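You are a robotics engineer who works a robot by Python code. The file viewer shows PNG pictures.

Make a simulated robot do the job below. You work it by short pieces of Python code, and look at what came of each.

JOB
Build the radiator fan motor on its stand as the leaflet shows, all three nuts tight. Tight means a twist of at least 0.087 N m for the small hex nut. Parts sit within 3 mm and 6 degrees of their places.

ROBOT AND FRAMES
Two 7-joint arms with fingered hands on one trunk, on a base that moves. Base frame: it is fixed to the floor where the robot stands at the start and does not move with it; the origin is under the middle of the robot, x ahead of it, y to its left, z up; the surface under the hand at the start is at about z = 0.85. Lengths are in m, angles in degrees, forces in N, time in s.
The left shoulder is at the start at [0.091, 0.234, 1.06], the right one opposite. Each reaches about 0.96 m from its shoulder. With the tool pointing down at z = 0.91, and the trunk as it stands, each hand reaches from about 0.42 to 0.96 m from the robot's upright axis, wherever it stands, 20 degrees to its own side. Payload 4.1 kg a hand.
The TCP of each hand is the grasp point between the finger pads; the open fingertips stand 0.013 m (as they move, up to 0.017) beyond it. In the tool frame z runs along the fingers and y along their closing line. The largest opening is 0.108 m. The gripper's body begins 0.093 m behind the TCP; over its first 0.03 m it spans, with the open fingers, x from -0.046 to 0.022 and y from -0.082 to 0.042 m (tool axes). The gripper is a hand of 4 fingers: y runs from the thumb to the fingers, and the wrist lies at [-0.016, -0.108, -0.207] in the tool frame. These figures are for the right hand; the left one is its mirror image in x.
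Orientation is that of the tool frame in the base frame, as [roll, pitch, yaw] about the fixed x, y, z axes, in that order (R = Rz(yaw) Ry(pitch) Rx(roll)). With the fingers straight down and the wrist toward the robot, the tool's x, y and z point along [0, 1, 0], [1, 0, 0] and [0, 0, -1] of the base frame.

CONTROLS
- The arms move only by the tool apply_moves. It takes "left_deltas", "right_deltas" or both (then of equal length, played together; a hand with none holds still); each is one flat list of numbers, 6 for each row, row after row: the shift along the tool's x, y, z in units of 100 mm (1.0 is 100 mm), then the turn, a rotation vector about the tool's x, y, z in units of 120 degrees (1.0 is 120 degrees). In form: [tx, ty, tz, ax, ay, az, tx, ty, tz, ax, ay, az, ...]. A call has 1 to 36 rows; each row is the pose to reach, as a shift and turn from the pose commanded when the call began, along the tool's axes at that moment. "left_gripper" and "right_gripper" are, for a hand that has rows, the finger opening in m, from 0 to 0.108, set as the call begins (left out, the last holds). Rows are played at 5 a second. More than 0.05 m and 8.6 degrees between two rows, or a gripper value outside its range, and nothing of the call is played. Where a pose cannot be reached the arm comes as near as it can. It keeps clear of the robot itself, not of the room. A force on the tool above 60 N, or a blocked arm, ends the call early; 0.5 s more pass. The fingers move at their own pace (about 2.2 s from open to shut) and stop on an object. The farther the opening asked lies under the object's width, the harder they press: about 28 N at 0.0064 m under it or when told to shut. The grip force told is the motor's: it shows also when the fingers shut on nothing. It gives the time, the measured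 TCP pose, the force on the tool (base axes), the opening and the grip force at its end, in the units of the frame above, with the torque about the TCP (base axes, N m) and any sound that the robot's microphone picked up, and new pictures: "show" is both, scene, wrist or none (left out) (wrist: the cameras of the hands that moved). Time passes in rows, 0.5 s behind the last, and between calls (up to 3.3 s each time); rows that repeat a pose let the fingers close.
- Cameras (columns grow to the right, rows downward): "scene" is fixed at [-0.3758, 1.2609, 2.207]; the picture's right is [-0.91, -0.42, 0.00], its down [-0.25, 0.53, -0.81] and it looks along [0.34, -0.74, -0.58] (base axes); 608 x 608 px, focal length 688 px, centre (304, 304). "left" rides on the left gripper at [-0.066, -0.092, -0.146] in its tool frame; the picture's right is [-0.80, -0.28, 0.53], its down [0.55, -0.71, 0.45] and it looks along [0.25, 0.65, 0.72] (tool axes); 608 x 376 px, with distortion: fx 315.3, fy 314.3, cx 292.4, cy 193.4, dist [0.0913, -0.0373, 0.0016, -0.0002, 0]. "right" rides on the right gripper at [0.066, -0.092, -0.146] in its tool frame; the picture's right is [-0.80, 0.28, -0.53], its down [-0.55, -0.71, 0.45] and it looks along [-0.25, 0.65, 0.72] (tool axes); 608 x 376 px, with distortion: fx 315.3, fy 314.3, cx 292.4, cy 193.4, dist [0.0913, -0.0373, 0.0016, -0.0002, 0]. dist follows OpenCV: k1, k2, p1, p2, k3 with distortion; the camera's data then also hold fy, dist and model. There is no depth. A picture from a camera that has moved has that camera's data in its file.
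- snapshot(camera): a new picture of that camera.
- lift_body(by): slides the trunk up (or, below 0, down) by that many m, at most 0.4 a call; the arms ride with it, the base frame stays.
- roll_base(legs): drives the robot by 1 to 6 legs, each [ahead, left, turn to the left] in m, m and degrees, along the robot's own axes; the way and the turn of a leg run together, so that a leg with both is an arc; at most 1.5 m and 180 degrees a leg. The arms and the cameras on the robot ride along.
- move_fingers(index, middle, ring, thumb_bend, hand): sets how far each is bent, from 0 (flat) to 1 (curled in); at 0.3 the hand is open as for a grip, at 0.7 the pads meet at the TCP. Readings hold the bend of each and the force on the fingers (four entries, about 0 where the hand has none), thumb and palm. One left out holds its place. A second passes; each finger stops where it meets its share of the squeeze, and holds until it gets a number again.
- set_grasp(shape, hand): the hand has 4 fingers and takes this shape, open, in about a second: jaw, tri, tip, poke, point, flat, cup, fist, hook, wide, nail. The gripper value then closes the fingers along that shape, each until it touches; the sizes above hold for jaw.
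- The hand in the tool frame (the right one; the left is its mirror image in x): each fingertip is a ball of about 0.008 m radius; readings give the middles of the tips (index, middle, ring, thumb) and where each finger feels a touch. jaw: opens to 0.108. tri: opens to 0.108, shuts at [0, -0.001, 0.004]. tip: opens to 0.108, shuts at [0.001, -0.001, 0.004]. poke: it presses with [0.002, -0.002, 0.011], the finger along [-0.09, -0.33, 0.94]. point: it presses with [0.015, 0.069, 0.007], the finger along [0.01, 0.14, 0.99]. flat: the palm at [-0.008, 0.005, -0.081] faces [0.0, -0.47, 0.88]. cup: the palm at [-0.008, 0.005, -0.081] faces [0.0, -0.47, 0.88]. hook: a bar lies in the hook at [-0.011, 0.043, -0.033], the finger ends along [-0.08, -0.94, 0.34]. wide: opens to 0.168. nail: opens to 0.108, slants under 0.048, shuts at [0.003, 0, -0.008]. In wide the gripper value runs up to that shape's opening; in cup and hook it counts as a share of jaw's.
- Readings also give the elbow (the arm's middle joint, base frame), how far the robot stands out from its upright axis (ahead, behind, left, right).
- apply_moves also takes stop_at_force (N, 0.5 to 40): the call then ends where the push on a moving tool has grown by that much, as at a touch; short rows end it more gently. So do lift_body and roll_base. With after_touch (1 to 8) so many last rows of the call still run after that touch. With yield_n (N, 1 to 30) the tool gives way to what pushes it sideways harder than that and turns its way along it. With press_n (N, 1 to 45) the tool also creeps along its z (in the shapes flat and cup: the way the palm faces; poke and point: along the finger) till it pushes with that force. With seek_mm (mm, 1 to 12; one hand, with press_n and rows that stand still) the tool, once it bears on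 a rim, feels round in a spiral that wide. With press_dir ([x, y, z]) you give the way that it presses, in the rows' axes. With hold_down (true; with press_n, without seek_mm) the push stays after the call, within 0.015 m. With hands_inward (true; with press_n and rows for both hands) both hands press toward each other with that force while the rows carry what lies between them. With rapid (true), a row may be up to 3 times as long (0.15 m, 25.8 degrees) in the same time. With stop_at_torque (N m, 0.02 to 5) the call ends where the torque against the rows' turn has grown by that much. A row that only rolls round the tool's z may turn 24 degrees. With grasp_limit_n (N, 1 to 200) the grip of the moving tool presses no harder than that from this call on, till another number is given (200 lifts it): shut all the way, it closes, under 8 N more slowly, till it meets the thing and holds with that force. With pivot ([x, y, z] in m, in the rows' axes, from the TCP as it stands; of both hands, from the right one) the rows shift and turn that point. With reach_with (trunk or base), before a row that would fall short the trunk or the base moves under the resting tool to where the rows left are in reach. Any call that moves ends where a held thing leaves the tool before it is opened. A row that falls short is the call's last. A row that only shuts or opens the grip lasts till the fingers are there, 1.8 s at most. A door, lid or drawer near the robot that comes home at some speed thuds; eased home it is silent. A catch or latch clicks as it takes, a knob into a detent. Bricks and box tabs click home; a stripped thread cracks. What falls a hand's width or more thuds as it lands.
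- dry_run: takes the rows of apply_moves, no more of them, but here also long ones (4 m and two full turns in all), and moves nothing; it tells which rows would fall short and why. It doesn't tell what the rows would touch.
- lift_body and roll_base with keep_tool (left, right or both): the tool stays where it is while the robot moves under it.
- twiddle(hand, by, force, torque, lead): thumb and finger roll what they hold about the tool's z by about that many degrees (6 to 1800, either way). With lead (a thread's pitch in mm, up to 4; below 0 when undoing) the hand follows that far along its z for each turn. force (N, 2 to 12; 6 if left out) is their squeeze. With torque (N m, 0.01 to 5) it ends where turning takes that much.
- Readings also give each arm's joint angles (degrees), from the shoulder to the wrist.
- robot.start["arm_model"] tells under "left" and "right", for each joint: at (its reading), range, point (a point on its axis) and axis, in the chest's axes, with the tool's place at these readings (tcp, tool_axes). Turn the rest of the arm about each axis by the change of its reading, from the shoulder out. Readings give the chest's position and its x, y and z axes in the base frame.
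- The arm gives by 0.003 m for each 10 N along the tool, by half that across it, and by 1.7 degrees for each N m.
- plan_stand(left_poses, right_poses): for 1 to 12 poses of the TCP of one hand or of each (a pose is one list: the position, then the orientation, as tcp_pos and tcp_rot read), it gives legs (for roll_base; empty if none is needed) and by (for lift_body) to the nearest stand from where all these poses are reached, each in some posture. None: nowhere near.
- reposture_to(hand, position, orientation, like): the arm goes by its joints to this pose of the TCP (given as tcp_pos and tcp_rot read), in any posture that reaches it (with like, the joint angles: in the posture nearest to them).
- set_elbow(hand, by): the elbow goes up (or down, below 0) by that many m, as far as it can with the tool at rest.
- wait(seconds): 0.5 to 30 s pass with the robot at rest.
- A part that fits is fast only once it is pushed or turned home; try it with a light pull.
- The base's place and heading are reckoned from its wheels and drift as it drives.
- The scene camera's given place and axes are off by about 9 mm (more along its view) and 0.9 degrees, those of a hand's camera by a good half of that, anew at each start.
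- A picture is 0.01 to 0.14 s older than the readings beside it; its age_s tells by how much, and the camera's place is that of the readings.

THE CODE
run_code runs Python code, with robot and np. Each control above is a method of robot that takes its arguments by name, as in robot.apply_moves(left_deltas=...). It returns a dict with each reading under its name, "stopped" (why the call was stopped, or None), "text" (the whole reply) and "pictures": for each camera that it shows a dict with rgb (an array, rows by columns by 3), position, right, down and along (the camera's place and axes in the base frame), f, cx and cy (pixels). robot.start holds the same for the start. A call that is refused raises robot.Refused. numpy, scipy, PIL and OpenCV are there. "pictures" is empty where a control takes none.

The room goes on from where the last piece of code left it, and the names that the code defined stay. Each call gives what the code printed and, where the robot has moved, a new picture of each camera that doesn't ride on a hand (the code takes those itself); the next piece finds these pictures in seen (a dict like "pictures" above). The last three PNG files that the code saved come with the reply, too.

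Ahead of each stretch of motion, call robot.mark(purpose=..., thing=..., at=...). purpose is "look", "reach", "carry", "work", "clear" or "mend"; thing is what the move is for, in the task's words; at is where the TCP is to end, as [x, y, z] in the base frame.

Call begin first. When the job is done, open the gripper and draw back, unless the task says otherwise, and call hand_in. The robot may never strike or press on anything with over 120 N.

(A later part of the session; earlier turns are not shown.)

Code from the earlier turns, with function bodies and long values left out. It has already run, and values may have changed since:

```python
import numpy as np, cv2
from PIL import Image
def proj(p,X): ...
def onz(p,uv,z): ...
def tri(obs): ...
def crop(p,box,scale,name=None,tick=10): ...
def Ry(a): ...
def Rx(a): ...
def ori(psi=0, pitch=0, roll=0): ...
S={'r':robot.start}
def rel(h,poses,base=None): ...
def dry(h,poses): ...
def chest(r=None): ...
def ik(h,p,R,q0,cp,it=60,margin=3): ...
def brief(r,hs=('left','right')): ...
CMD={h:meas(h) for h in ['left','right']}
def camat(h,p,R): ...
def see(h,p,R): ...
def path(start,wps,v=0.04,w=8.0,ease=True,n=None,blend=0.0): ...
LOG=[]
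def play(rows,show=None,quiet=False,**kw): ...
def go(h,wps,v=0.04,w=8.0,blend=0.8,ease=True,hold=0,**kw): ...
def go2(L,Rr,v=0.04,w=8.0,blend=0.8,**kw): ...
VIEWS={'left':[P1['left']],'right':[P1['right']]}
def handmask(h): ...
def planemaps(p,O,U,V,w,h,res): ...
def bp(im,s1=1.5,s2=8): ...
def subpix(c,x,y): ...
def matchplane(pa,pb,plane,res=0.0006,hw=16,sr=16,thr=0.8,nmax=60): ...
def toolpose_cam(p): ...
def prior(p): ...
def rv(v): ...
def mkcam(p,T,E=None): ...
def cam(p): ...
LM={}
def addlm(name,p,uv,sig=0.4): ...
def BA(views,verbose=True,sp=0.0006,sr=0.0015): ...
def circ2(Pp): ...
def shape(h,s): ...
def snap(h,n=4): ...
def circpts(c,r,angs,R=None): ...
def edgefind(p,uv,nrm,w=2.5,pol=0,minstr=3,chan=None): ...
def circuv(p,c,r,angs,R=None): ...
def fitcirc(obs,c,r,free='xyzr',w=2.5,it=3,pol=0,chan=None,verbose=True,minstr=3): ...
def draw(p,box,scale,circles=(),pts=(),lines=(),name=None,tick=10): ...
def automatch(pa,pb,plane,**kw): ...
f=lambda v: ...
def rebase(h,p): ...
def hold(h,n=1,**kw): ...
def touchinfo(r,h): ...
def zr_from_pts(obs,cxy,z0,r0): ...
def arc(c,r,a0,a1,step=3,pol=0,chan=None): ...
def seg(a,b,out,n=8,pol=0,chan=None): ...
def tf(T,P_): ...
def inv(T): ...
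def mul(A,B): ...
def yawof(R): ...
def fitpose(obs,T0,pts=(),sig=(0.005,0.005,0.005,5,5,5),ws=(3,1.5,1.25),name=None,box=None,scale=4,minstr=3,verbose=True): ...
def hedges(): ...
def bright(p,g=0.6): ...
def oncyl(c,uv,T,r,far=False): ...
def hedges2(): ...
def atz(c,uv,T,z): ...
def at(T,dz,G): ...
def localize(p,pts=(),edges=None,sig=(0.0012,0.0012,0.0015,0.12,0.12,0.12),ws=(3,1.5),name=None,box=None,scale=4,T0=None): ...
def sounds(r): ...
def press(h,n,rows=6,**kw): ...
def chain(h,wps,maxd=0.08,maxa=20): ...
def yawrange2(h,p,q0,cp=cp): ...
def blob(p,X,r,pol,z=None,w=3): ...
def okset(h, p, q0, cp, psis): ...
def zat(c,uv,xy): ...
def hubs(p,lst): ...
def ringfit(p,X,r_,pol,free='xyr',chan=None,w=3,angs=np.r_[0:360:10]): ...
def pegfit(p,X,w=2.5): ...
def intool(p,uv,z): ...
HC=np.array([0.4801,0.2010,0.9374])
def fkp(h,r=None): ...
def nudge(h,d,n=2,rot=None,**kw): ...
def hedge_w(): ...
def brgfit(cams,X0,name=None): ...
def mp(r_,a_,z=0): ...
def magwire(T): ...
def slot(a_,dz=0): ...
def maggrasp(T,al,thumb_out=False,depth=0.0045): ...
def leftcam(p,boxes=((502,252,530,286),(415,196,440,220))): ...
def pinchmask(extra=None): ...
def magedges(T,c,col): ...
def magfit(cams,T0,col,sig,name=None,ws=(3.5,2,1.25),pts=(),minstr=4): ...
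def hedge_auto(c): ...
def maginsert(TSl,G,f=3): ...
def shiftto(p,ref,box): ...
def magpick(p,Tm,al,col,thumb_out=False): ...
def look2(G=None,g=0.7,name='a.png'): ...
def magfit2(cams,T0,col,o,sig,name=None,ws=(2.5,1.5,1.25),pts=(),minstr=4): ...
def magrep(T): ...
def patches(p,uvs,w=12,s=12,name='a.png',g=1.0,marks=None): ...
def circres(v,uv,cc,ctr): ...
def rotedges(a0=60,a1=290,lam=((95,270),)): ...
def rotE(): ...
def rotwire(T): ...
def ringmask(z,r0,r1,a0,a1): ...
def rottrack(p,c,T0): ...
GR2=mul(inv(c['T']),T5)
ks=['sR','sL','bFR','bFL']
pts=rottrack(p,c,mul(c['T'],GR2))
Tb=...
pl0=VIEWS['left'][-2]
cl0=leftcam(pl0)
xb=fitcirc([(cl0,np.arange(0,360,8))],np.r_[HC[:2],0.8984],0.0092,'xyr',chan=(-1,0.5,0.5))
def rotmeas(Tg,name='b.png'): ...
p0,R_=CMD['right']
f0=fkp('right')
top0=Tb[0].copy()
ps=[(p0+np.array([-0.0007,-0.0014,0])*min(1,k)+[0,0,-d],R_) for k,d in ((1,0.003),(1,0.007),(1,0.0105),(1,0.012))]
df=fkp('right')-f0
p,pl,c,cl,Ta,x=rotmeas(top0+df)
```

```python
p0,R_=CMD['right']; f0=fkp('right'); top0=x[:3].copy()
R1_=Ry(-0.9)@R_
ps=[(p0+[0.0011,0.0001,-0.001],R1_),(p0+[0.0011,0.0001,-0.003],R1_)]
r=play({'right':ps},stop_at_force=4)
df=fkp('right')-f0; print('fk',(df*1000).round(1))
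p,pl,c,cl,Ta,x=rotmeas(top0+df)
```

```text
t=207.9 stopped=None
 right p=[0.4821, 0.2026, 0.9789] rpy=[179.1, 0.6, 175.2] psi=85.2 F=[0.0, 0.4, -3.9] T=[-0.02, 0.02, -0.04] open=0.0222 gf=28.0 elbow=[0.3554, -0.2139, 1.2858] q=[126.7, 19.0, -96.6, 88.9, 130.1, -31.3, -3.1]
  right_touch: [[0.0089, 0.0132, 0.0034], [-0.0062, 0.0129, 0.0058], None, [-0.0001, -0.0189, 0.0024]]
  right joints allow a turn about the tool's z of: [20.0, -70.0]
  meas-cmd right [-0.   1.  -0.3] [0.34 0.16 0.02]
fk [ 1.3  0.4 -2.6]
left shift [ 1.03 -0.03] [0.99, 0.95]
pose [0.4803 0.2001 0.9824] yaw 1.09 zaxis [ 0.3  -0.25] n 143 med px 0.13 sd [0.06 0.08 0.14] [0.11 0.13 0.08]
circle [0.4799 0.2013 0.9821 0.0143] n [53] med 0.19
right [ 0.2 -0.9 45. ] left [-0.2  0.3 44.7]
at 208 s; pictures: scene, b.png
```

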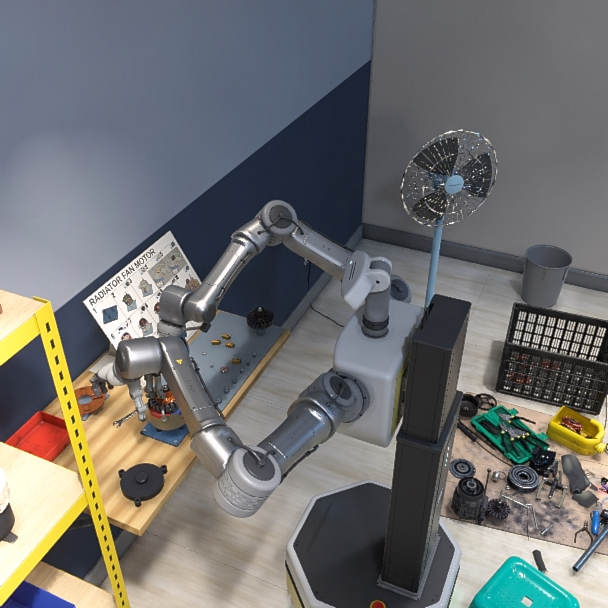

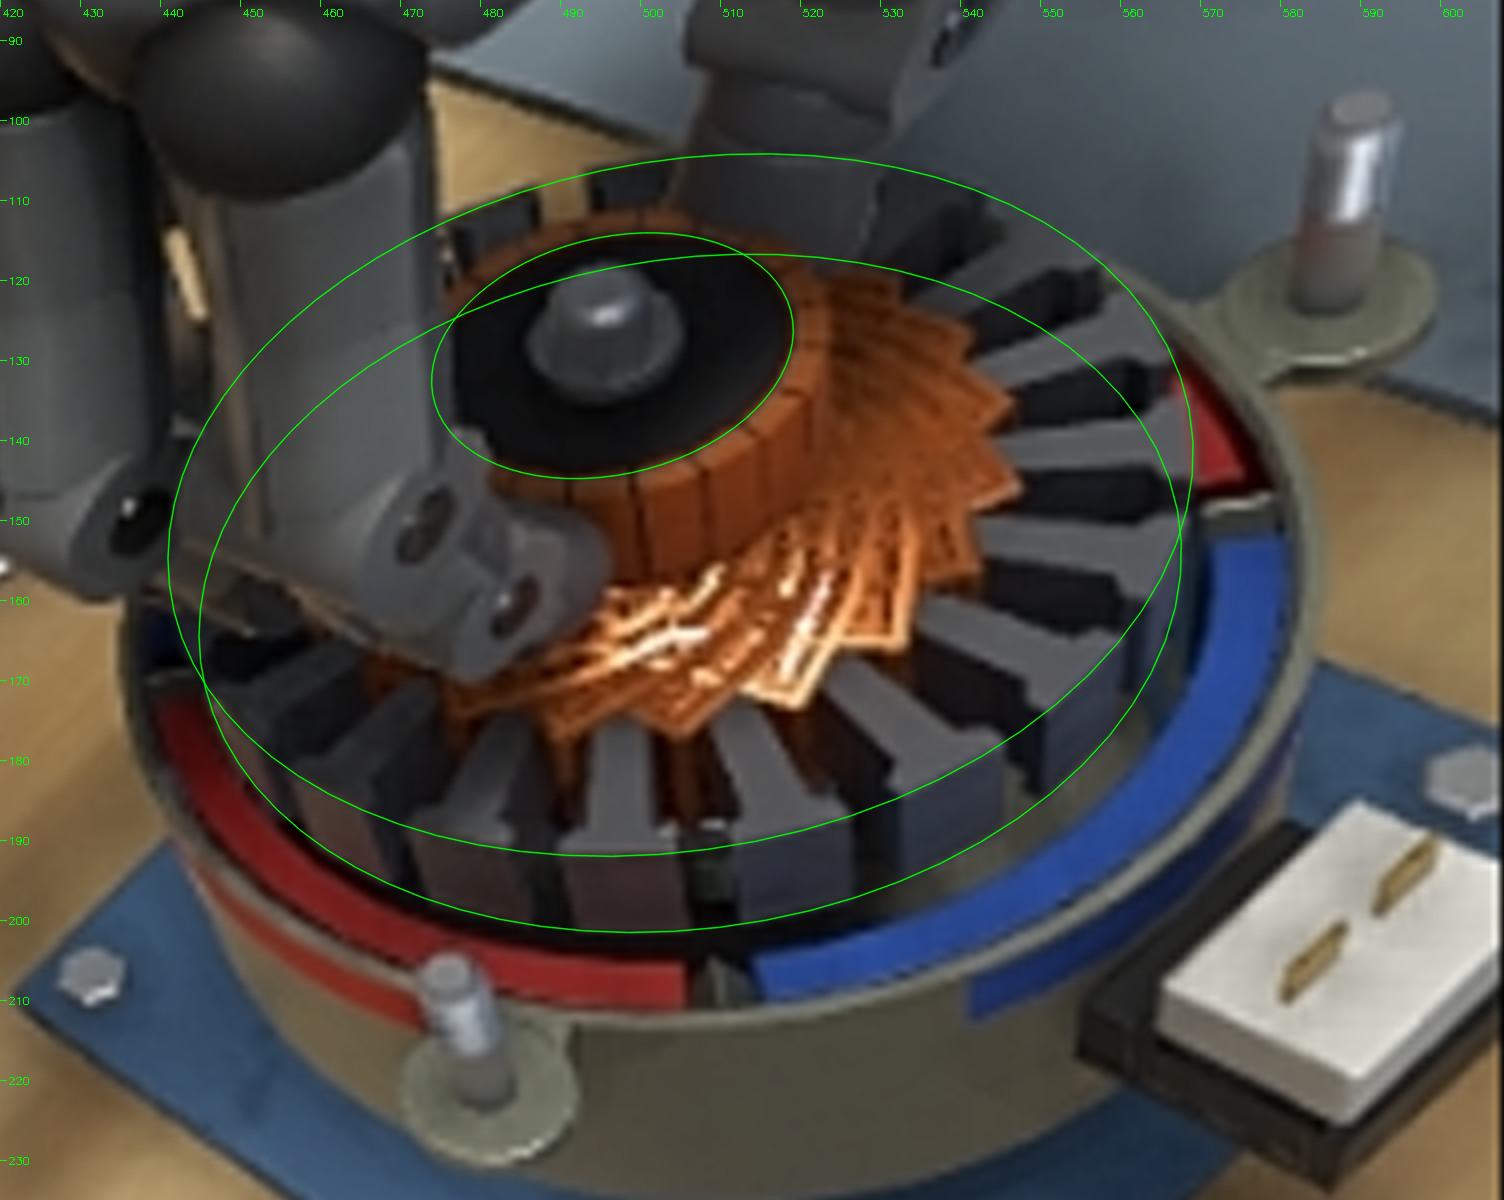

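```python
p0,R_=CMD['right']; f0=fkp('right'); top0=x[:3].copy()
ps=[(p0+[0.0002,-0.0001,-d],R_) for d in np.arange(0.003,0.0361,0.003)]
r=play({'right':ps},stop_at_force=6); sounds(r); touchinfo(r,'right')
df=fkp('right')-f0; print('fk',(df*1000).round(1))
p,pl,c,cl,Ta,x=rotmeas(np.r_[HC[:2],top0[2]+df[2]])
```

```text
CMD reset to measured
t=210.8 stopped=stopped in row 12 (right hand): the force on the tool changed by as much as was asked; the commanded pose now lies on the row's line, as far along as the tool got
 right p=[0.4823, 0.203, 0.9507] rpy=[179.1, 0.5, 175.3] psi=85.3 F=[-1.3, -1.4, -1.7] T=[-0.03, -0.01, -0.01] open=0.0223 gf=27.9 elbow=[0.3626, -0.2082, 1.2772] q=[126.1, 17.7, -99.3, 90.1, 129.4, -27.6, -2.7]
  right_touch: [[0.0091, 0.0133, 0.0043], [-0.007, 0.0119, 0.0041], None, [-0.0008, -0.0188, 0.0027]]
  right joints allow a turn about the tool's z of: [10.0, -70.0]
  stopped in row 12 (right hand): the force on the tool changed by as much as was asked; the commanded pose now lies on the row's line, as far along as the tool got
  meas-cmd right [0. 0. 0.] [0. 0. 0.]
 tips [[0.0106, 0.0182, 0.0045], [-0.0084, 0.0174, 0.0034], [-0.0282, -0.0046, -0.0716], [-0.0011, -0.024, 0.0022]] ff [15.4, 11.5, 0.0, 0.1, 24.5, 0.0] bend [0.63, 0.64, 1.0, 0.57]
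fk [  0.8  -1.3 -27.8]
left shift [ 0.93 -0.07] [0.99, 0.95]
pose [0.4805 0.2007 0.9542] yaw 0.10 zaxis [ 0.83 -0.08] n 111 med px 0.09 sd [0.08 0.12 0.2 ] [0.17 0.17 0.13]
circle [0.4803 0.2013 0.9542 0.0143] n [52] med 0.26
right [ 0.4 -0.3 16.8] left [ 0.2  0.3 16.8]
at 211 s; pictures: scene, b.png
```

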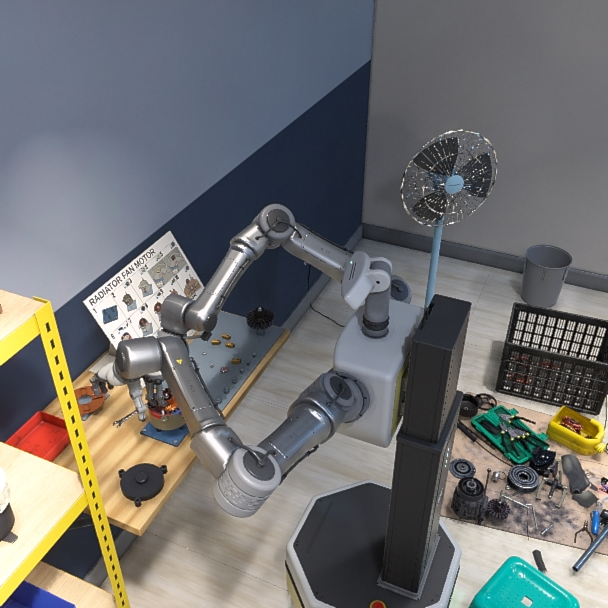

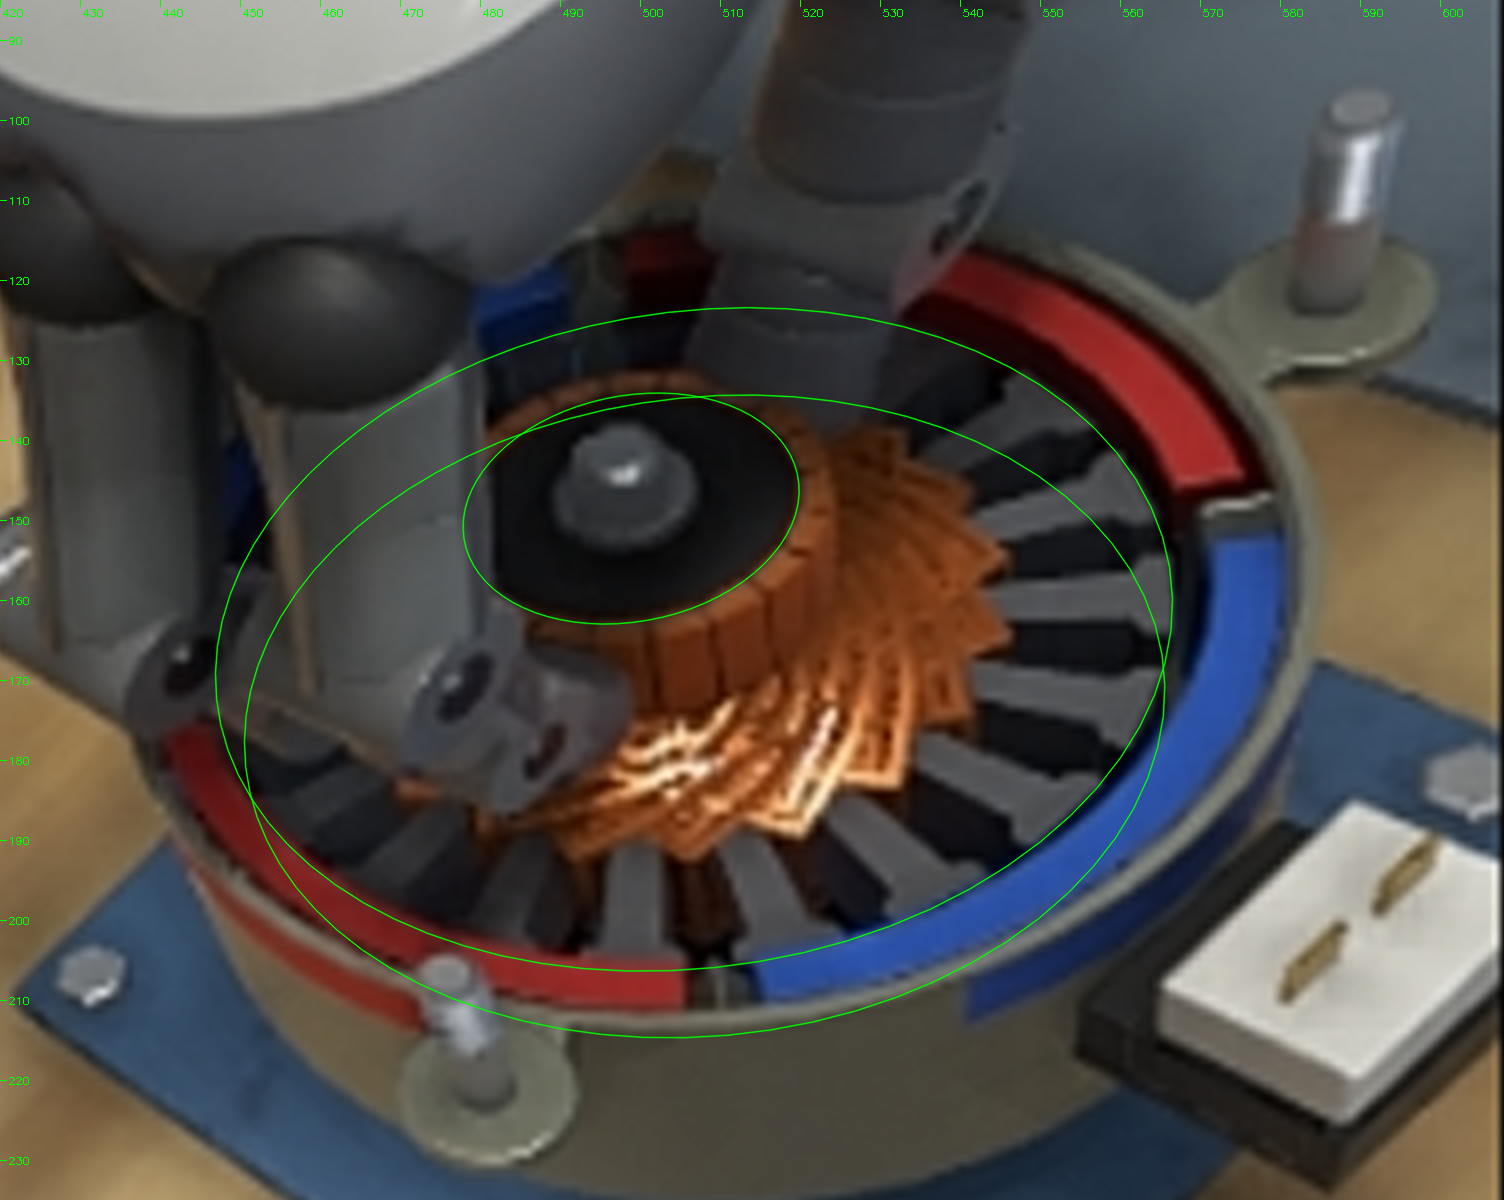

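```python
robot.mark(purpose='work',thing='copper rotor',at=CMD['right'][0].tolist())
f0=fkp('right'); pl0=pl; top0=x[:3].copy()
r=press('right',10,rows=6); print('fk',((fkp('right')-f0)*1000).round(1))
pl=snap('left'); print(shiftto(pl,pl0,(488,136,520,160)),shiftto(pl,pl0,(540,150,566,185)),shiftto(pl,pl0,(502,252,530,286)))
```

```text
CMD reset to measured
t=212.5 stopped=None
 right p=[0.4826, 0.2028, 0.9495] rpy=[179.0, 0.6, 175.2] psi=85.2 F=[-1.3, -1.1, 6.5] T=[-0.06, 0.0, 0.0] open=0.0223 gf=27.5 elbow=[0.3626, -0.2082, 1.2772] q=[126.0, 17.7, -99.4, 90.1, 129.1, -27.4, -2.6]
  left_mean force: [0.19, -0.11, -0.15]
  right_mean force: [-1.16, -0.56, 4.36]
  right_touch: [[0.0096, 0.0126, 0.0037], [-0.0069, 0.012, 0.0037], None, [-0.0001, -0.0188, 0.0033]]
  right joints allow a turn about the tool's z of: [10.0, -70.0]
  meas-cmd right [0. 0. 0.] [0. 0. 0.]
fk [-0.4  1.6 -0.7]
(array([-0.2953825 ,  0.30822563], dtype=float32), 0.9629995226860046) (array([-0.6707277 ,  0.31296492], dtype=float32), 0.9722464084625244) (array([-0.38770676,  0.01821804], dtype=float32), 0.9834963083267212)
at 213 s; pictures: scene
```

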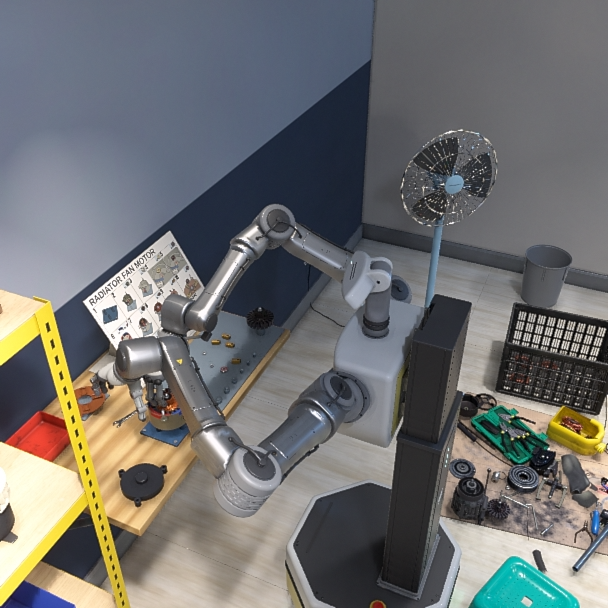

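```python
BP=np.array([0.755,0.227,0.866])
cands=[]
for h in ('left','right'):
    for i,v in enumerate(VIEWS[h]):
        try: cc=cam(v)
        except Exception as e: continue
        d=BP-cc['position']; dist=np.linalg.norm(d)
        if d@np.array(cc['along'])/dist<0.6: continue
        u=proj(cc,BP)[0]
        if 30<u[0]<580 and 20<u[1]<350 and v['mask'][int(u[1]),int(u[0])]==v['mask'][10,10 if h=='right' else 590]: cands.append((dist,h,i,u.round(),cc['position'].round(3)))
cands.sort(key=lambda a:a[0])
seenp=[]; sel=[]
for cd in cands:
    if all(np.linalg.norm(cd[4]-q)>0.03 for q in seenp): seenp.append(cd[4]); sel.append(cd)
for cd in sel[:12]: print(cd)
ims=[crop(VIEWS[h][i],(u[0]-60,u[1]-55,u[0]+60,u[1]+55),4) for _,h,i,u,_ in sel[:12]]
ims+= [ims[0]*0]*(12-len(ims))
Image.fromarray(np.vstack([np.hstack(ims[k:k+4]) for k in (0,4,8)])).save('a.png')
```

```text
(np.float64(0.32582621619967095), 'left', 4, array([362.,  25.]), array([0.489, 0.31 , 1.036]))
(np.float64(0.4122322192951097), 'left', 2, array([385.,  83.]), array([0.454, 0.305, 1.137]))
(np.float64(0.5029537507527748), 'left', 1, array([363., 112.]), array([0.39 , 0.258, 1.211]))
(np.float64(0.5030687138268052), 'left', 0, array([341., 216.]), array([0.481, 0.143, 1.28 ]))
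(np.float64(0.5277908767833766), 'left', 19, array([335., 122.]), array([0.365, 0.286, 1.216]))
(np.float64(0.5456519884025609), 'left', 37, array([332., 120.]), array([0.358, 0.33 , 1.226]))
(np.float64(0.7102772854685554), 'right', 1, array([246.,  40.]), array([ 0.312, -0.188,  1.235]))
at 213 s; pictures: a.png
```

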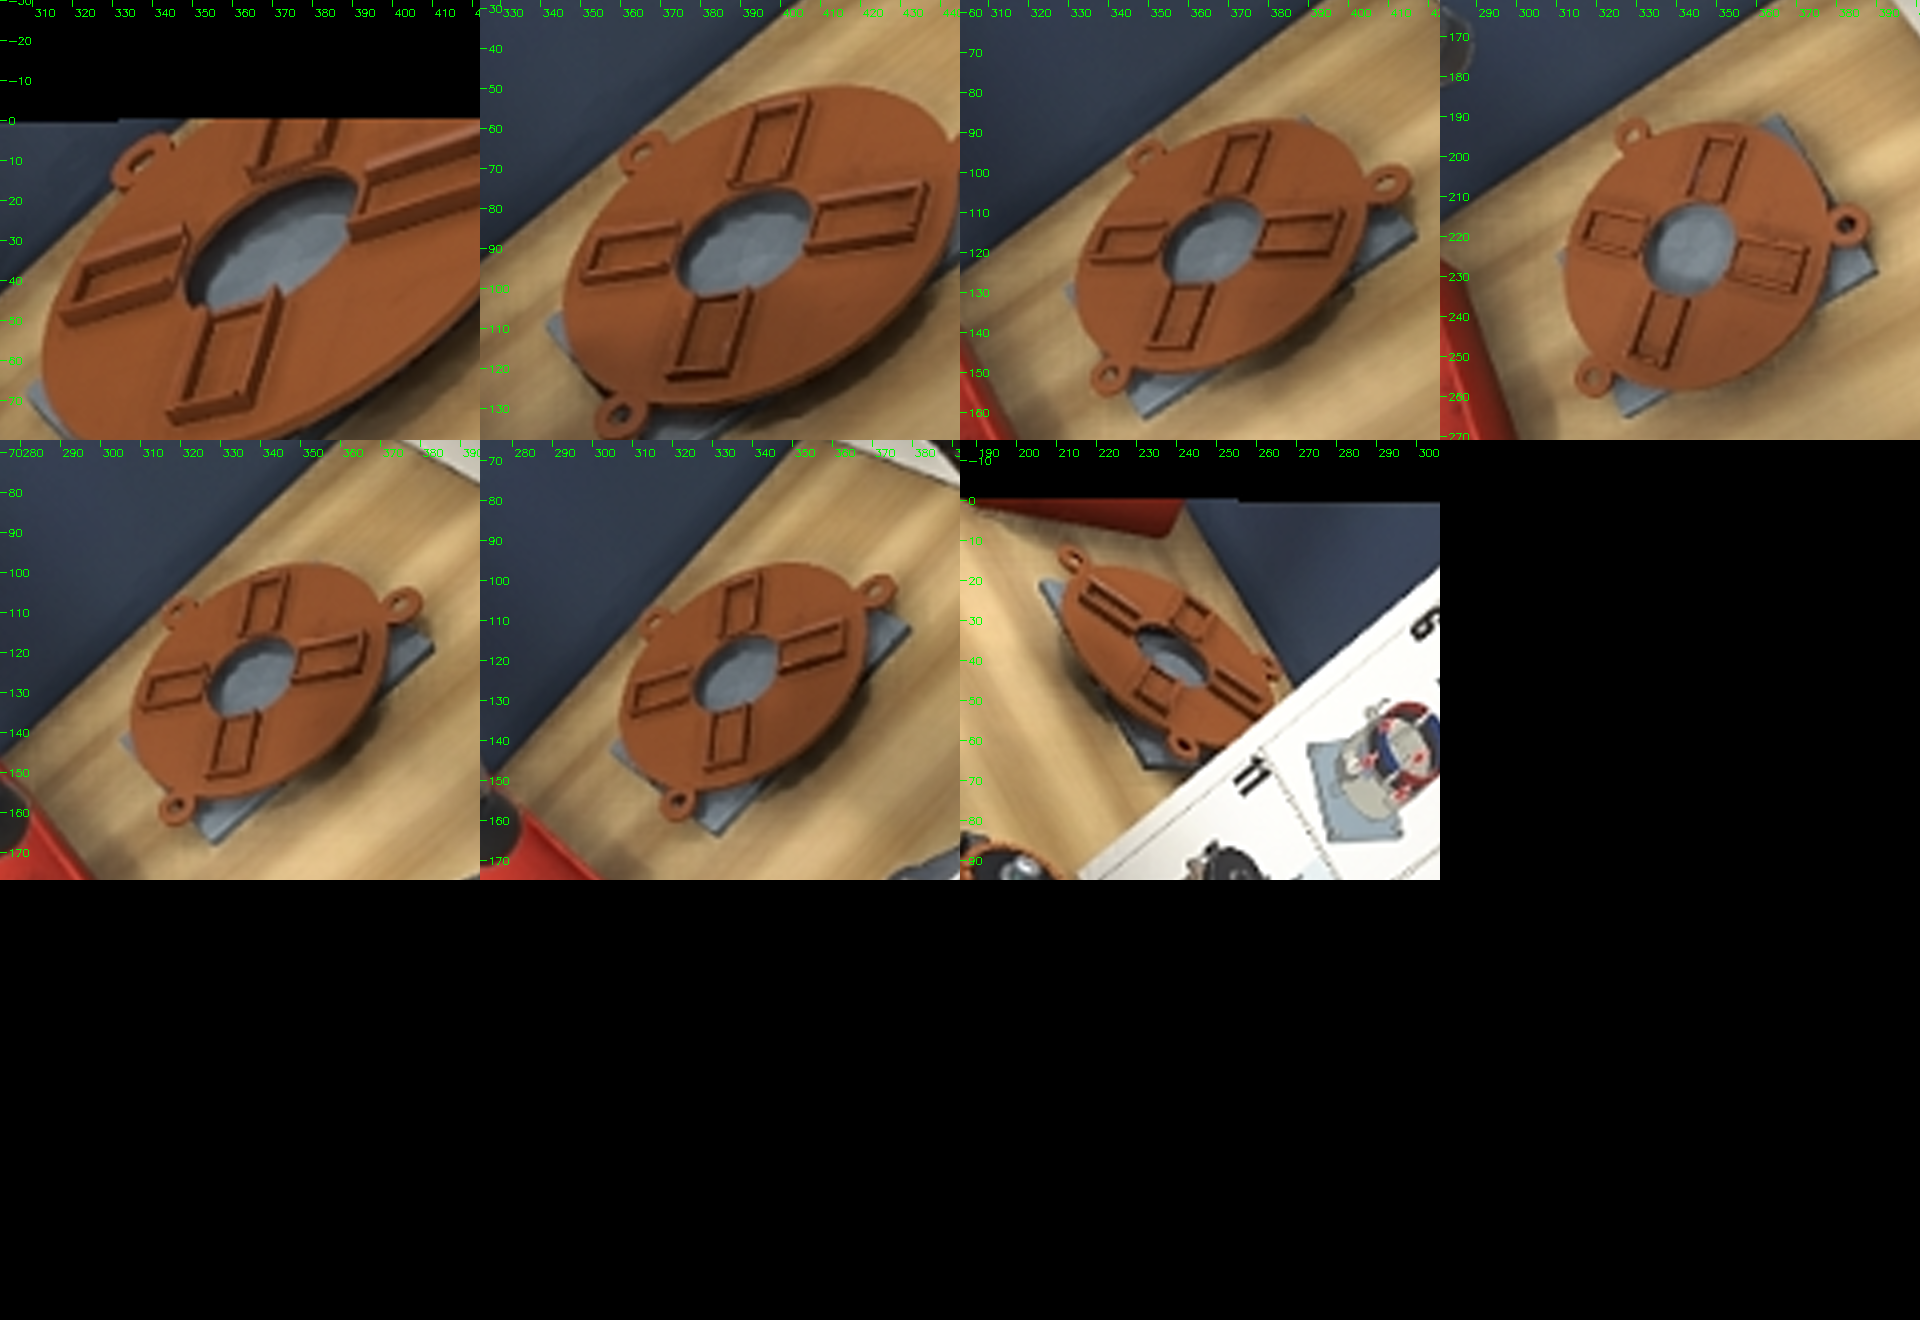

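```python
# right view taken over the back slot
for i,v in enumerate(VIEWS['right']):
    if abs(v['reading']['right_tcp_pos'][2]-0.9664)<0.0005 and abs(v['reading']['right_tcp_pos'][0]-0.5257)<0.0005: RB=v; print(i)
VP=[VIEWS['left'][0],VIEWS['left'][2],VIEWS['left'][37],RB]
boxes=[(300,180,400,275),(330,45,460,150),(295,85,385,170),(260,120,355,210)]
ims=[crop(bright(v,0.8),b,900/(b[2]-b[0]) if 0 else s) for v,b,s in zip(VP,boxes,(9,7,10,10))]
Image.fromarray(np.hstack([im[:730] for im in ims[:2]] )).save('a.png')
Image.fromarray(np.hstack([np.pad(im,((0,900-im.shape[0]),(0,0),(0,0))) for im in ims[2:]])).save('b.png')
Image.fromarray(ims[0]).save('c.png')
```

```text
42
at 213 s; pictures: a.png, b.png, c.png
```

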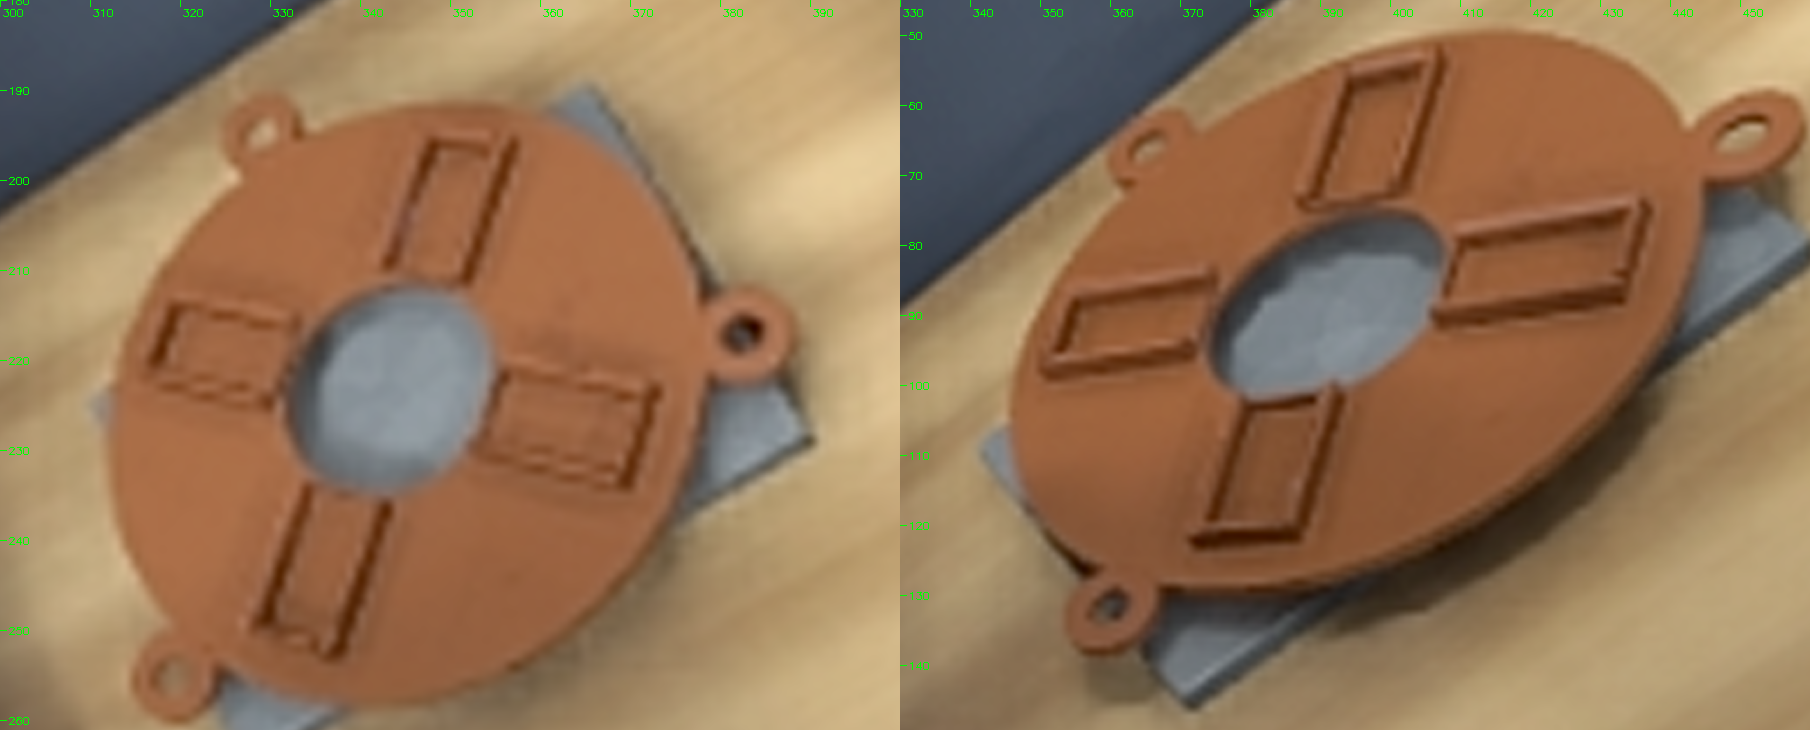

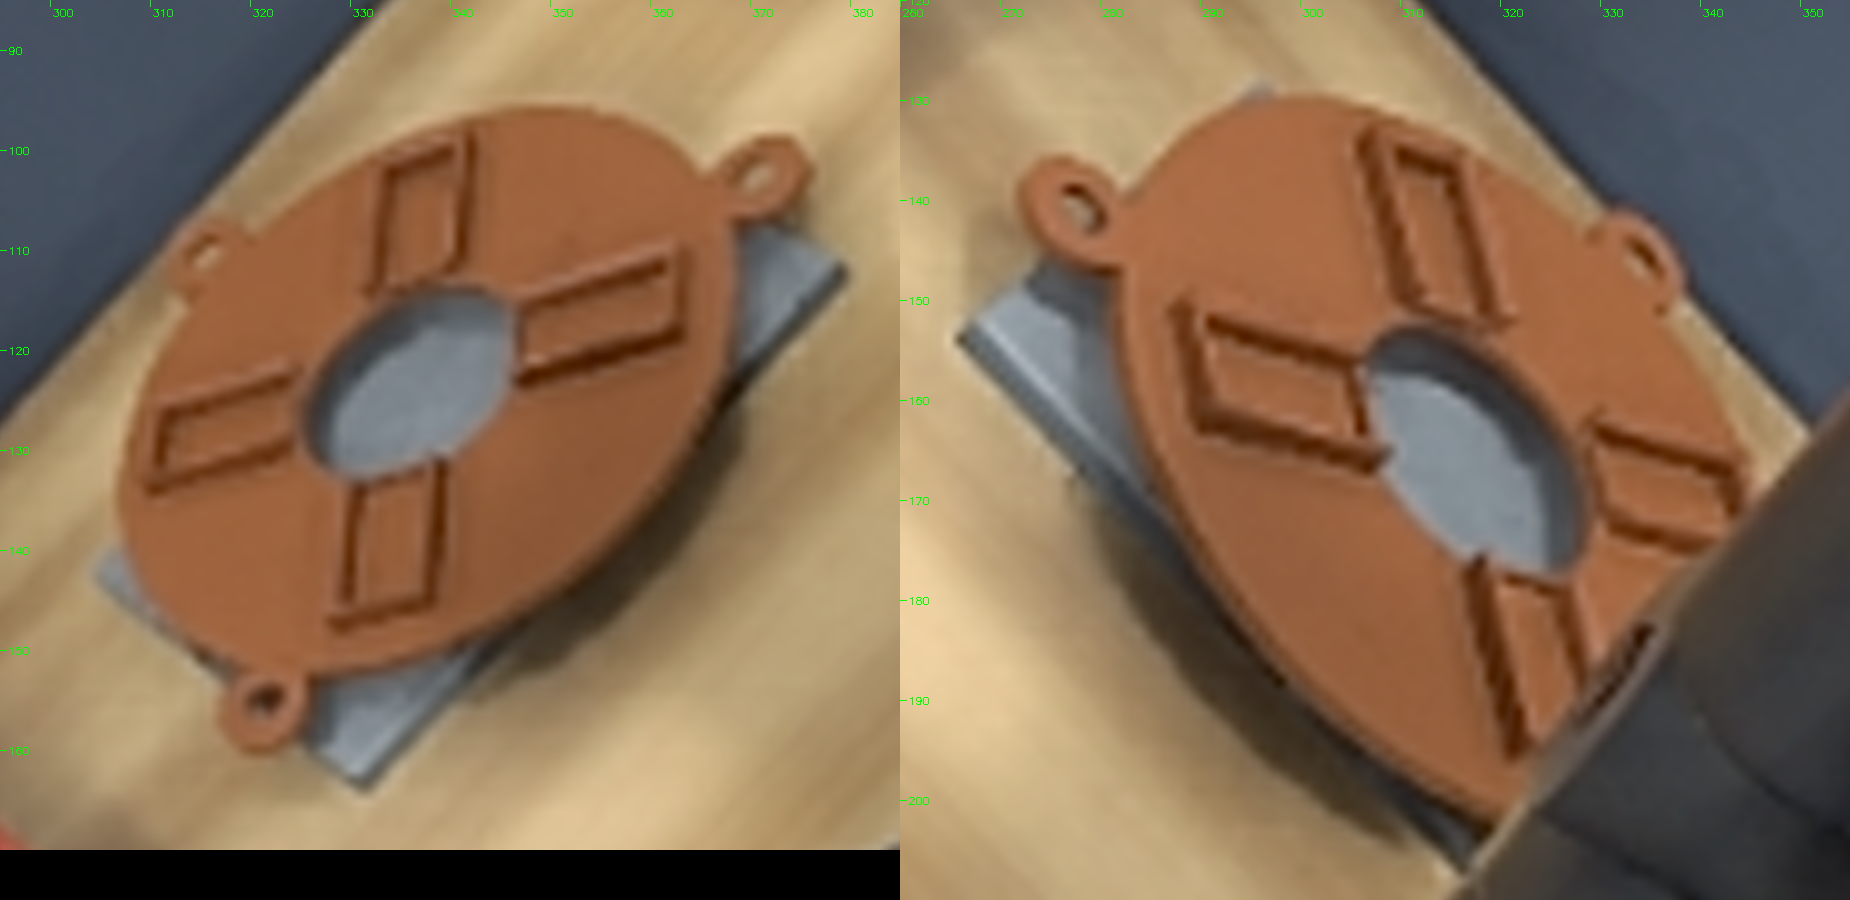

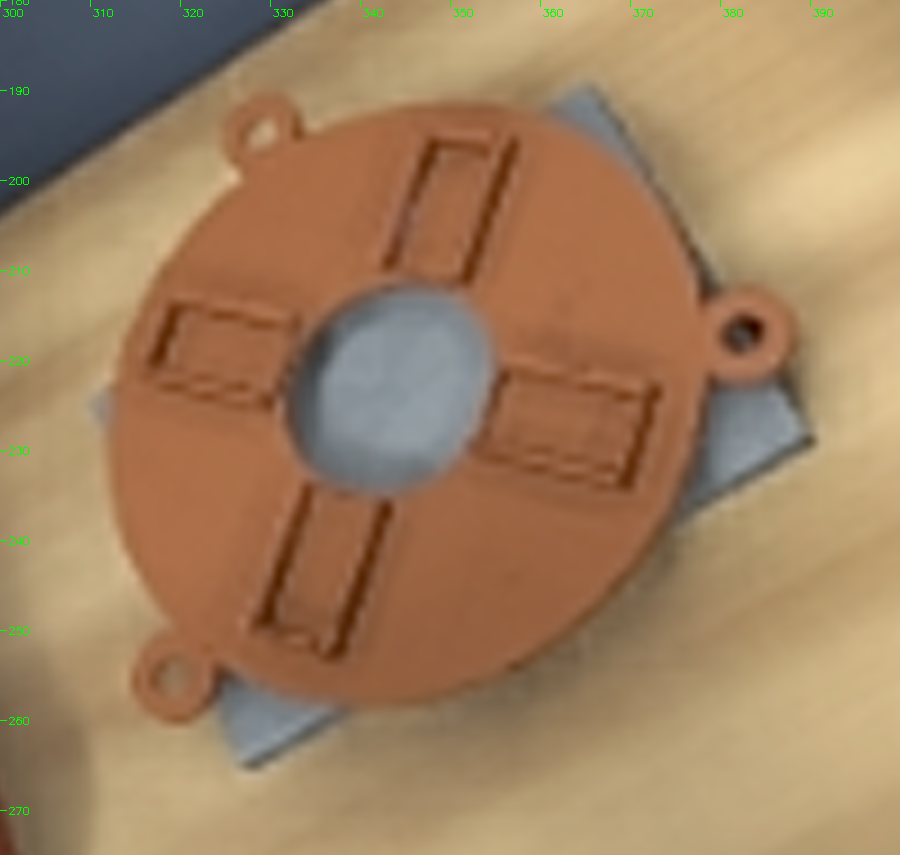

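```python
CP=[cam(v) for v in VP]
f=lambda k,X,Y:(boxes[k][0]+(X-(900 if k in(1,3) else 0))/(9,7,10,10)[k],boxes[k][1]+Y/(9,7,10,10)[k])
obs={'l0':[(0,262,131),(1,1150,144),(2,205,250),(3,1642,258)],'lL':[(0,175,677),(1,1112,604),(2,264,702),(3,1077,205)],'lR':[(0,744,333),(1,1745,131),(2,758,176)],
'cFL':[(0,247,764),(1,1192,695),(2,363,782),(3,968,330)],'cFR':[(0,813,436),(2,845,265)],'cBL':[(0,90,400),(1,980,445),(2,96,565),(3,1265,85)]}
PL={}
for k,o_ in obs.items():
    X,res=tri([(CP[j],np.array(f(j,a,b))) for j,a,b in o_]); PL[k]=X; print(k,X.round(4),[r_.tolist() for r_ in res])
ch=(1,-1,0)
xo=fitcirc([(CP[j],np.r_[np.arange(-100,-15,4),np.arange(15,100,4)]) for j in range(3)]+[(CP[3],np.arange(15,100,4))],np.r_[0.755,0.227,PL['lL'][2]],0.052,'xyzr',w=4,chan=(-1,1,0))
xi=fitcirc([(CP[j],np.r_[np.arange(-110,110,6)]) for j in range(4)],xo[:3],0.019,'xyzr',w=3,chan=(1,0,-1))
for k in ('l0','lL','lR'):
    q=PL[k]-xo[:3]; print(k,np.hypot(*q[:2]).round(4),np.degrees(np.arctan2(q[1],q[0])).round(1))
```

```text
l0 [0.8018 0.2279 0.8675] [[0.1, 0.1], [-0.2, 0.2], [-0.2, 0.5], [0.8, 0.3]]
lL [0.7144 0.2841 0.8677] [[-0.0, 0.2], [-0.4, 0.7], [-0.2, 0.4], [1.4, 0.6]]
lR [0.7138 0.1731 0.8683] [[0.3, 0.1], [-0.1, -0.0], [-0.2, -0.0]]
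cFL [0.7012 0.2826 0.853 ] [[0.3, 0.3], [-0.4, 0.8], [-0.4, 0.2], [1.2, 0.4]]
cFR [0.6999 0.1738 0.8546] [[0.1, 0.0], [-0.1, -0.0]]
cBL [0.7795 0.2822 0.8559] [[0.4, 0.2], [0.0, 0.0], [-0.4, 0.7], [0.9, -0.0]]
circle [0.7399 0.2285 0.8684 0.0548] n [44, 44, 44, 22] med 0.15
circle [0.7409 0.2286 0.8662 0.0191] n [37, 37, 37, 36] med 0.26
l0 0.062 -0.5
lL 0.0612 114.6
lR 0.0612 -115.3
at 213 s; pictures: none, as the robot has not moved
```

```python
BPC=np.array([0.7403,0.2285,0.868])
r=S['r']; print(r['left_fingertips'],r['left_opening'],r['left_joint angles'],r['left_elbow'] if 'left_elbow' in r else [k for k in r if 'elbow' in k])
for q in LOG:
    if q.get('left_touch') and any(t is not None for t in q['left_touch']): print(round(q['t'] if 't' in q else q.get('time',0),1),q['left_opening'],q['left_grip_force'] if 'left_grip_force' in q else '',q['left_fingertips'],q['left_touch'],q['left_tcp_rot']); 
```

```text
[[-0.0098, 0.0691, -0.0007], [0.0102, 0.0693, 0.0006], [0.0285, 0.0697, -0.0042], [0.0071, -0.0695, -0.0018]] 0.1251 [124.9, 110.6, -98.2, 122.7, 105.1, -68.7, 21.1] [0.0592, 0.5241, 1.1895]
0 0.0985  [[-0.009, 0.0538, 0.0048], [0.0104, 0.0588, 0.0039], [0.0275, 0.059, 0.0002], [0.0071, -0.0548, 0.0031]] [[-0.0083, 0.0467, -0.0214], [0.0094, 0.0532, 0.0038], [0.028, 0.0539, 0.0], [0.0063, -0.0476, -0.0224]] [179.7, 0.1, 84.9]
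0 0.0978  [[-0.0092, 0.0518, 0.0064], [0.0091, 0.0563, 0.0052], [0.0261, 0.058, 0.0012], [0.0054, -0.0547, 0.0026]] [[-0.0075, 0.0453, -0.0198], [0.0087, 0.0513, 0.0047], [0.0264, 0.0533, 0.0001], [0.0052, -0.0477, -0.0212]] [-179.7, 0.1, 170.0]
0 0.0969  [[-0.009, 0.0509, 0.0063], [0.0084, 0.0558, 0.0051], [0.0258, 0.0569, 0.0012], [0.0076, -0.0557, 0.0018]] [[-0.0078, 0.0438, -0.0206], [0.0088, 0.0506, 0.0049], [0.0272, 0.0517, 0.0003], [0.0067, -0.0489, -0.0205]] [179.2, -2.7, 170.6]
0 0.0958  [[-0.009, 0.0509, 0.0063], [0.0084, 0.0558, 0.0051], [0.0272, 0.0568, 0.0005], [0.0057, -0.0554, 0.0023]] [[-0.0085, 0.0438, -0.0195], [0.0092, 0.0503, 0.0049], [0.0265, 0.0519, 0.0008], [0.0068, -0.0488, -0.0207]] [178.9, -2.8, 170.6]
0 0.0963  [[-0.009, 0.0509, 0.0063], [0.0084, 0.0558, 0.0051], [0.0272, 0.0568, 0.0005], [0.0057, -0.0554, 0.0023]] [[-0.0079, 0.044, -0.0202], [0.0091, 0.0518, 0.0048], [0.0276, 0.0527, -0.0002], [0.0065, -0.0493, -0.0207]] [179.3, -2.8, 170.5]
0 0.099  [[-0.0087, 0.0521, 0.0057], [0.0112, 0.0568, 0.0046], [0.0277, 0.0583, 0.0003], [0.006, -0.054, 0.0033]] [[-0.008, 0.0439, -0.0212], [0.0116, 0.0517, 0.0037], [0.0284, 0.0527, -0.0004], [0.0063, -0.0469, -0.0222]] [179.0, -2.4, 170.7]
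0 0.0991  [[-0.0087, 0.0521, 0.0057], [0.0112, 0.0568, 0.0046], [0.0277, 0.0583, 0.0003], [0.006, -0.054, 0.0033]] [[-0.0077, 0.0445, -0.0201], [0.0108, 0.0516, 0.0051], [0.0286, 0.0539, 0.0003], [0.0061, -0.0462, -0.0225]] [178.9, -2.6, 170.7]
0 0.0998  [[-0.0087, 0.0521, 0.0057], [0.0096, 0.0578, 0.0046], [0.0282, 0.0584, 0.0003], [0.0048, -0.0528, 0.0033]] [[-0.0083, 0.0439, -0.0201], [0.01, 0.0522, 0.0046], [0.0278, 0.0542, 0.0], [0.0063, -0.0465, -0.0211]] [179.4, -2.7, 170.8]
0 0.0998  [[-0.0101, 0.0517, 0.0052], [0.0096, 0.0578, 0.0046], [0.0282, 0.0584, 0.0003], [0.0048, -0.0528, 0.0033]] [[-0.0071, 0.0435, -0.0198], [0.0106, 0.0533, 0.0047], [0.0278, 0.0539, 0.0003], [0.0068, -0.0464, -0.021]] [179.4, -2.9, 170.8]
at 213 s; pictures: none, as the robot has not moved
```

```python
RL=ori(-83); PLg=BPC+[0,0,-0.0013]-RL@np.array([0.001,0.0005,0]); print(PLg)
pl0_,Rl0=CMD['left']; p0,R_=CMD['right']
Rr=[(p0+[0,0,0.002],R_),(p0+[0,0,0.004],R_)]
Rr+=path(Rr[-1],[(p0+[0,0,0.04],R_),(np.array([0.49,0.17,1.015]),ori(86)),(np.array([0.525,0.0,1.03]),ori(90))],0.035,8,blend=0.6)
Lw=[(np.array([0.58,0.34,1.06]),ori(-40)),(np.array([0.715,0.25,0.99]),ori(-76)),(PLg+[0,0,0.075],RL),(PLg+[0,0,0.058],RL)]
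Ll=[CMD['left']]*2+path(CMD['left'],Lw,0.04,7,blend=0.8)+[(PLg+[0,0,0.052],RL),(PLg+[0,0,0.05],RL)]
n=max(len(Rr),len(Ll)); Rr+=[Rr[-1]]*(n-len(Rr)); Ll+=[Ll[-1]]*(n-len(Ll)); print(n)
t=robot.dry_run(left_deltas=rel('left',Ll),right_deltas=rel('right',Rr))['text']; print(t[:400])
print(dry('left',Ll+[(PLg+[0,0,0.025],RL),(PLg,RL)])[:100])
q=S['r']['left_joint angles']; cp=chest()[0]
for P_,R2 in Ll[::3]:
    q,e,pts_=ik('left',P_,R2,q,cp); print(P_.round(3),'err %.4f'%e,'elbow',pts_[3].round(3),'wrist',pts_[5].round(3),q.round(0))
```

```text
[0.73924652 0.2288744  0.8667    ]
16
every row is in reach
left fingertips at the last pose, as now bent (base frame): [[0.741, 0.16, 0.918], [0.76, 0.162, 0.917], [0.777, 0.164, 0.921], [0.74, 0.299, 0.921]]
right fingertips at the last pose, as now bent (base frame): [[0.515, 0.018, 1.023], [0.534, 0.017, 1.023], [0.552, -0.004, 1.098], [0.526, -0.024, 1.024]]
every row is in reach
left fingertips at the last pose, as now bent (base frame): [[0.741, 0.16, 0.8
[0.465 0.365 1.085] err 0.0000 elbow [0.059 0.528 1.19 ] wrist [0.366 0.412 1.292] [106. 110. -80. 122. 106. -68.  21.]
[0.516 0.354 1.074] err 0.0000 elbow [0.112 0.521 1.192] wrist [0.427 0.418 1.281] [ 96. 102. -72. 113. 111. -66.   8.]
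[0.606 0.323 1.047] err 0.0000 elbow [0.223 0.493 1.162] wrist [0.543 0.413 1.254] [ 85.  85. -61.  93. 116. -71. -16.]
[0.679 0.274 1.008] err 0.0000 elbow [0.325 0.427 1.119] wrist [0.651 0.379 1.215] [ 82.  65. -52.  71. 115. -83. -39.]
[0.737 0.231 0.941] err 0.0000 elbow [0.401 0.316 1.1  ] wrist [0.74  0.34  1.148] [ 86.  45. -53.  39. 112. -93. -67.]
[0.739 0.229 0.917] err 0.0000 elbow [0.401 0.318 1.085] wrist [0.742 0.338 1.124] [ 83.  44. -52.  40. 111. -91. -67.]
at 213 s; pictures: scene
```

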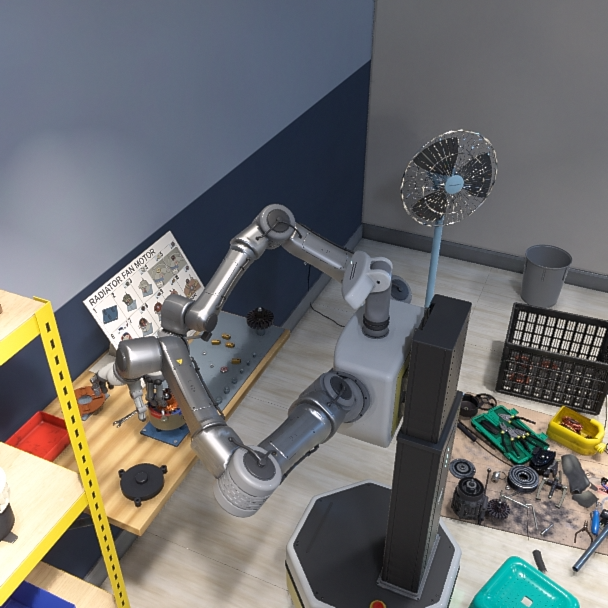

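```python
print(onz(cl,np.array([[270,150.],[360,55.]]),0.848).round(3), onz(cl,np.array([[315,190.],[280,155.]]),0.885).round(3))
robot.mark(purpose='clear',thing='copper rotor',at=[0.525,0.0,1.03])
r=play({'right':[(p0+[0,0,0.0005],R_)]},right_gripper=0.046); touchinfo(r,'right')
assert r['right_opening']>0.036
robot.mark(purpose='reach',thing='brush plate',at=PLg.tolist())
r=play({'right':Rr[1:],'left':Ll[1:]},left_gripper=0.13); touchinfo(r,'left')
p=snap('right'); pl=snap('left'); c=cam(p); cl=cam(pl)
Image.fromarray(np.vstack([draw(c,(0,0,608,376),2,circles=[tuple(HC)+(0.0518,)],tick=20),draw(cl,(0,0,608,376),2,circles=[tuple(BPC)+(0.0548,),tuple(BPC)+(0.0191,)],tick=20)])).save('a.png')
```

```text
[[0.848 0.336 0.848]
 [0.839 0.094 0.848]] [[0.659 0.332 0.885]
 [0.771 0.33  0.885]]
t=215.0 stopped=None
 right p=[0.4825, 0.2023, 0.9467] rpy=[179.1, 0.6, 175.2] psi=85.2 F=[0.3, -0.3, -0.6] T=[-0.01, -0.02, 0.02] open=0.0468 gf=0.0 elbow=[0.3605, -0.2084, 1.2745] q=[125.8, 17.6, -99.6, 90.4, 128.6, -27.0, -2.2]
  right joints allow a turn about the tool's z of: [10.0, -70.0]
  meas-cmd right [-0.1 -0.5 -3.3] [-0.1   0.01 -0.  ]
 tips [[0.0092, 0.0296, 0.004], [-0.0092, 0.0308, 0.004], [-0.0278, -0.0079, -0.0601], [-0.0039, -0.0312, 0.0025]] ff [0.0, 0.1, 0.0, 0.0, 0.0, 0.0] bend [0.53, 0.53, 0.95, 0.53]
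t=219.2 stopped=None
 right p=[0.524, 0.0003, 1.0271] rpy=[-179.9, -0.1, 179.7] psi=89.7 F=[-0.6, 0.4, -0.1] T=[0.04, 0.03, -0.01] open=0.0468 gf=0.1 elbow=[0.3533, -0.3985, 1.2796] q=[119.0, 45.6, -90.2, 100.1, 135.2, -46.8, -21.8]
 left p=[0.7407, 0.232, 0.9178] rpy=[-179.9, -0.1, 7.4] psi=-82.6 F=[0.5, -0.1, -0.5] T=[0.03, 0.01, -0.02] open=0.1302 gf=0.0 elbow=[0.3982, 0.314, 1.1342] q=[93.4, 47.8, -84.2, 39.1, 138.3, -82.8, -73.6]
  left joints allow a turn about the tool's z of: [0.0, -70.0]
  right joints allow a turn about the tool's z of: [70.0, -100.0]
  meas-cmd right [-1.   0.3 -2.9] [-0.1  0.1 -0.3]
  meas-cmd left [1.5 3.1 1.1] [ 0.11 -0.09  0.4 ]
 tips [[-0.009, 0.0721, -0.0027], [0.0101, 0.0725, -0.0016], [0.0282, 0.073, -0.0056], [0.009, -0.0717, -0.0041]] ff [0.0, 0.1, 0.0, 0.2, 0.0, 0.0] bend [0.25, 0.25, 0.23, 0.01]
at 219 s; pictures: scene, a.png
```

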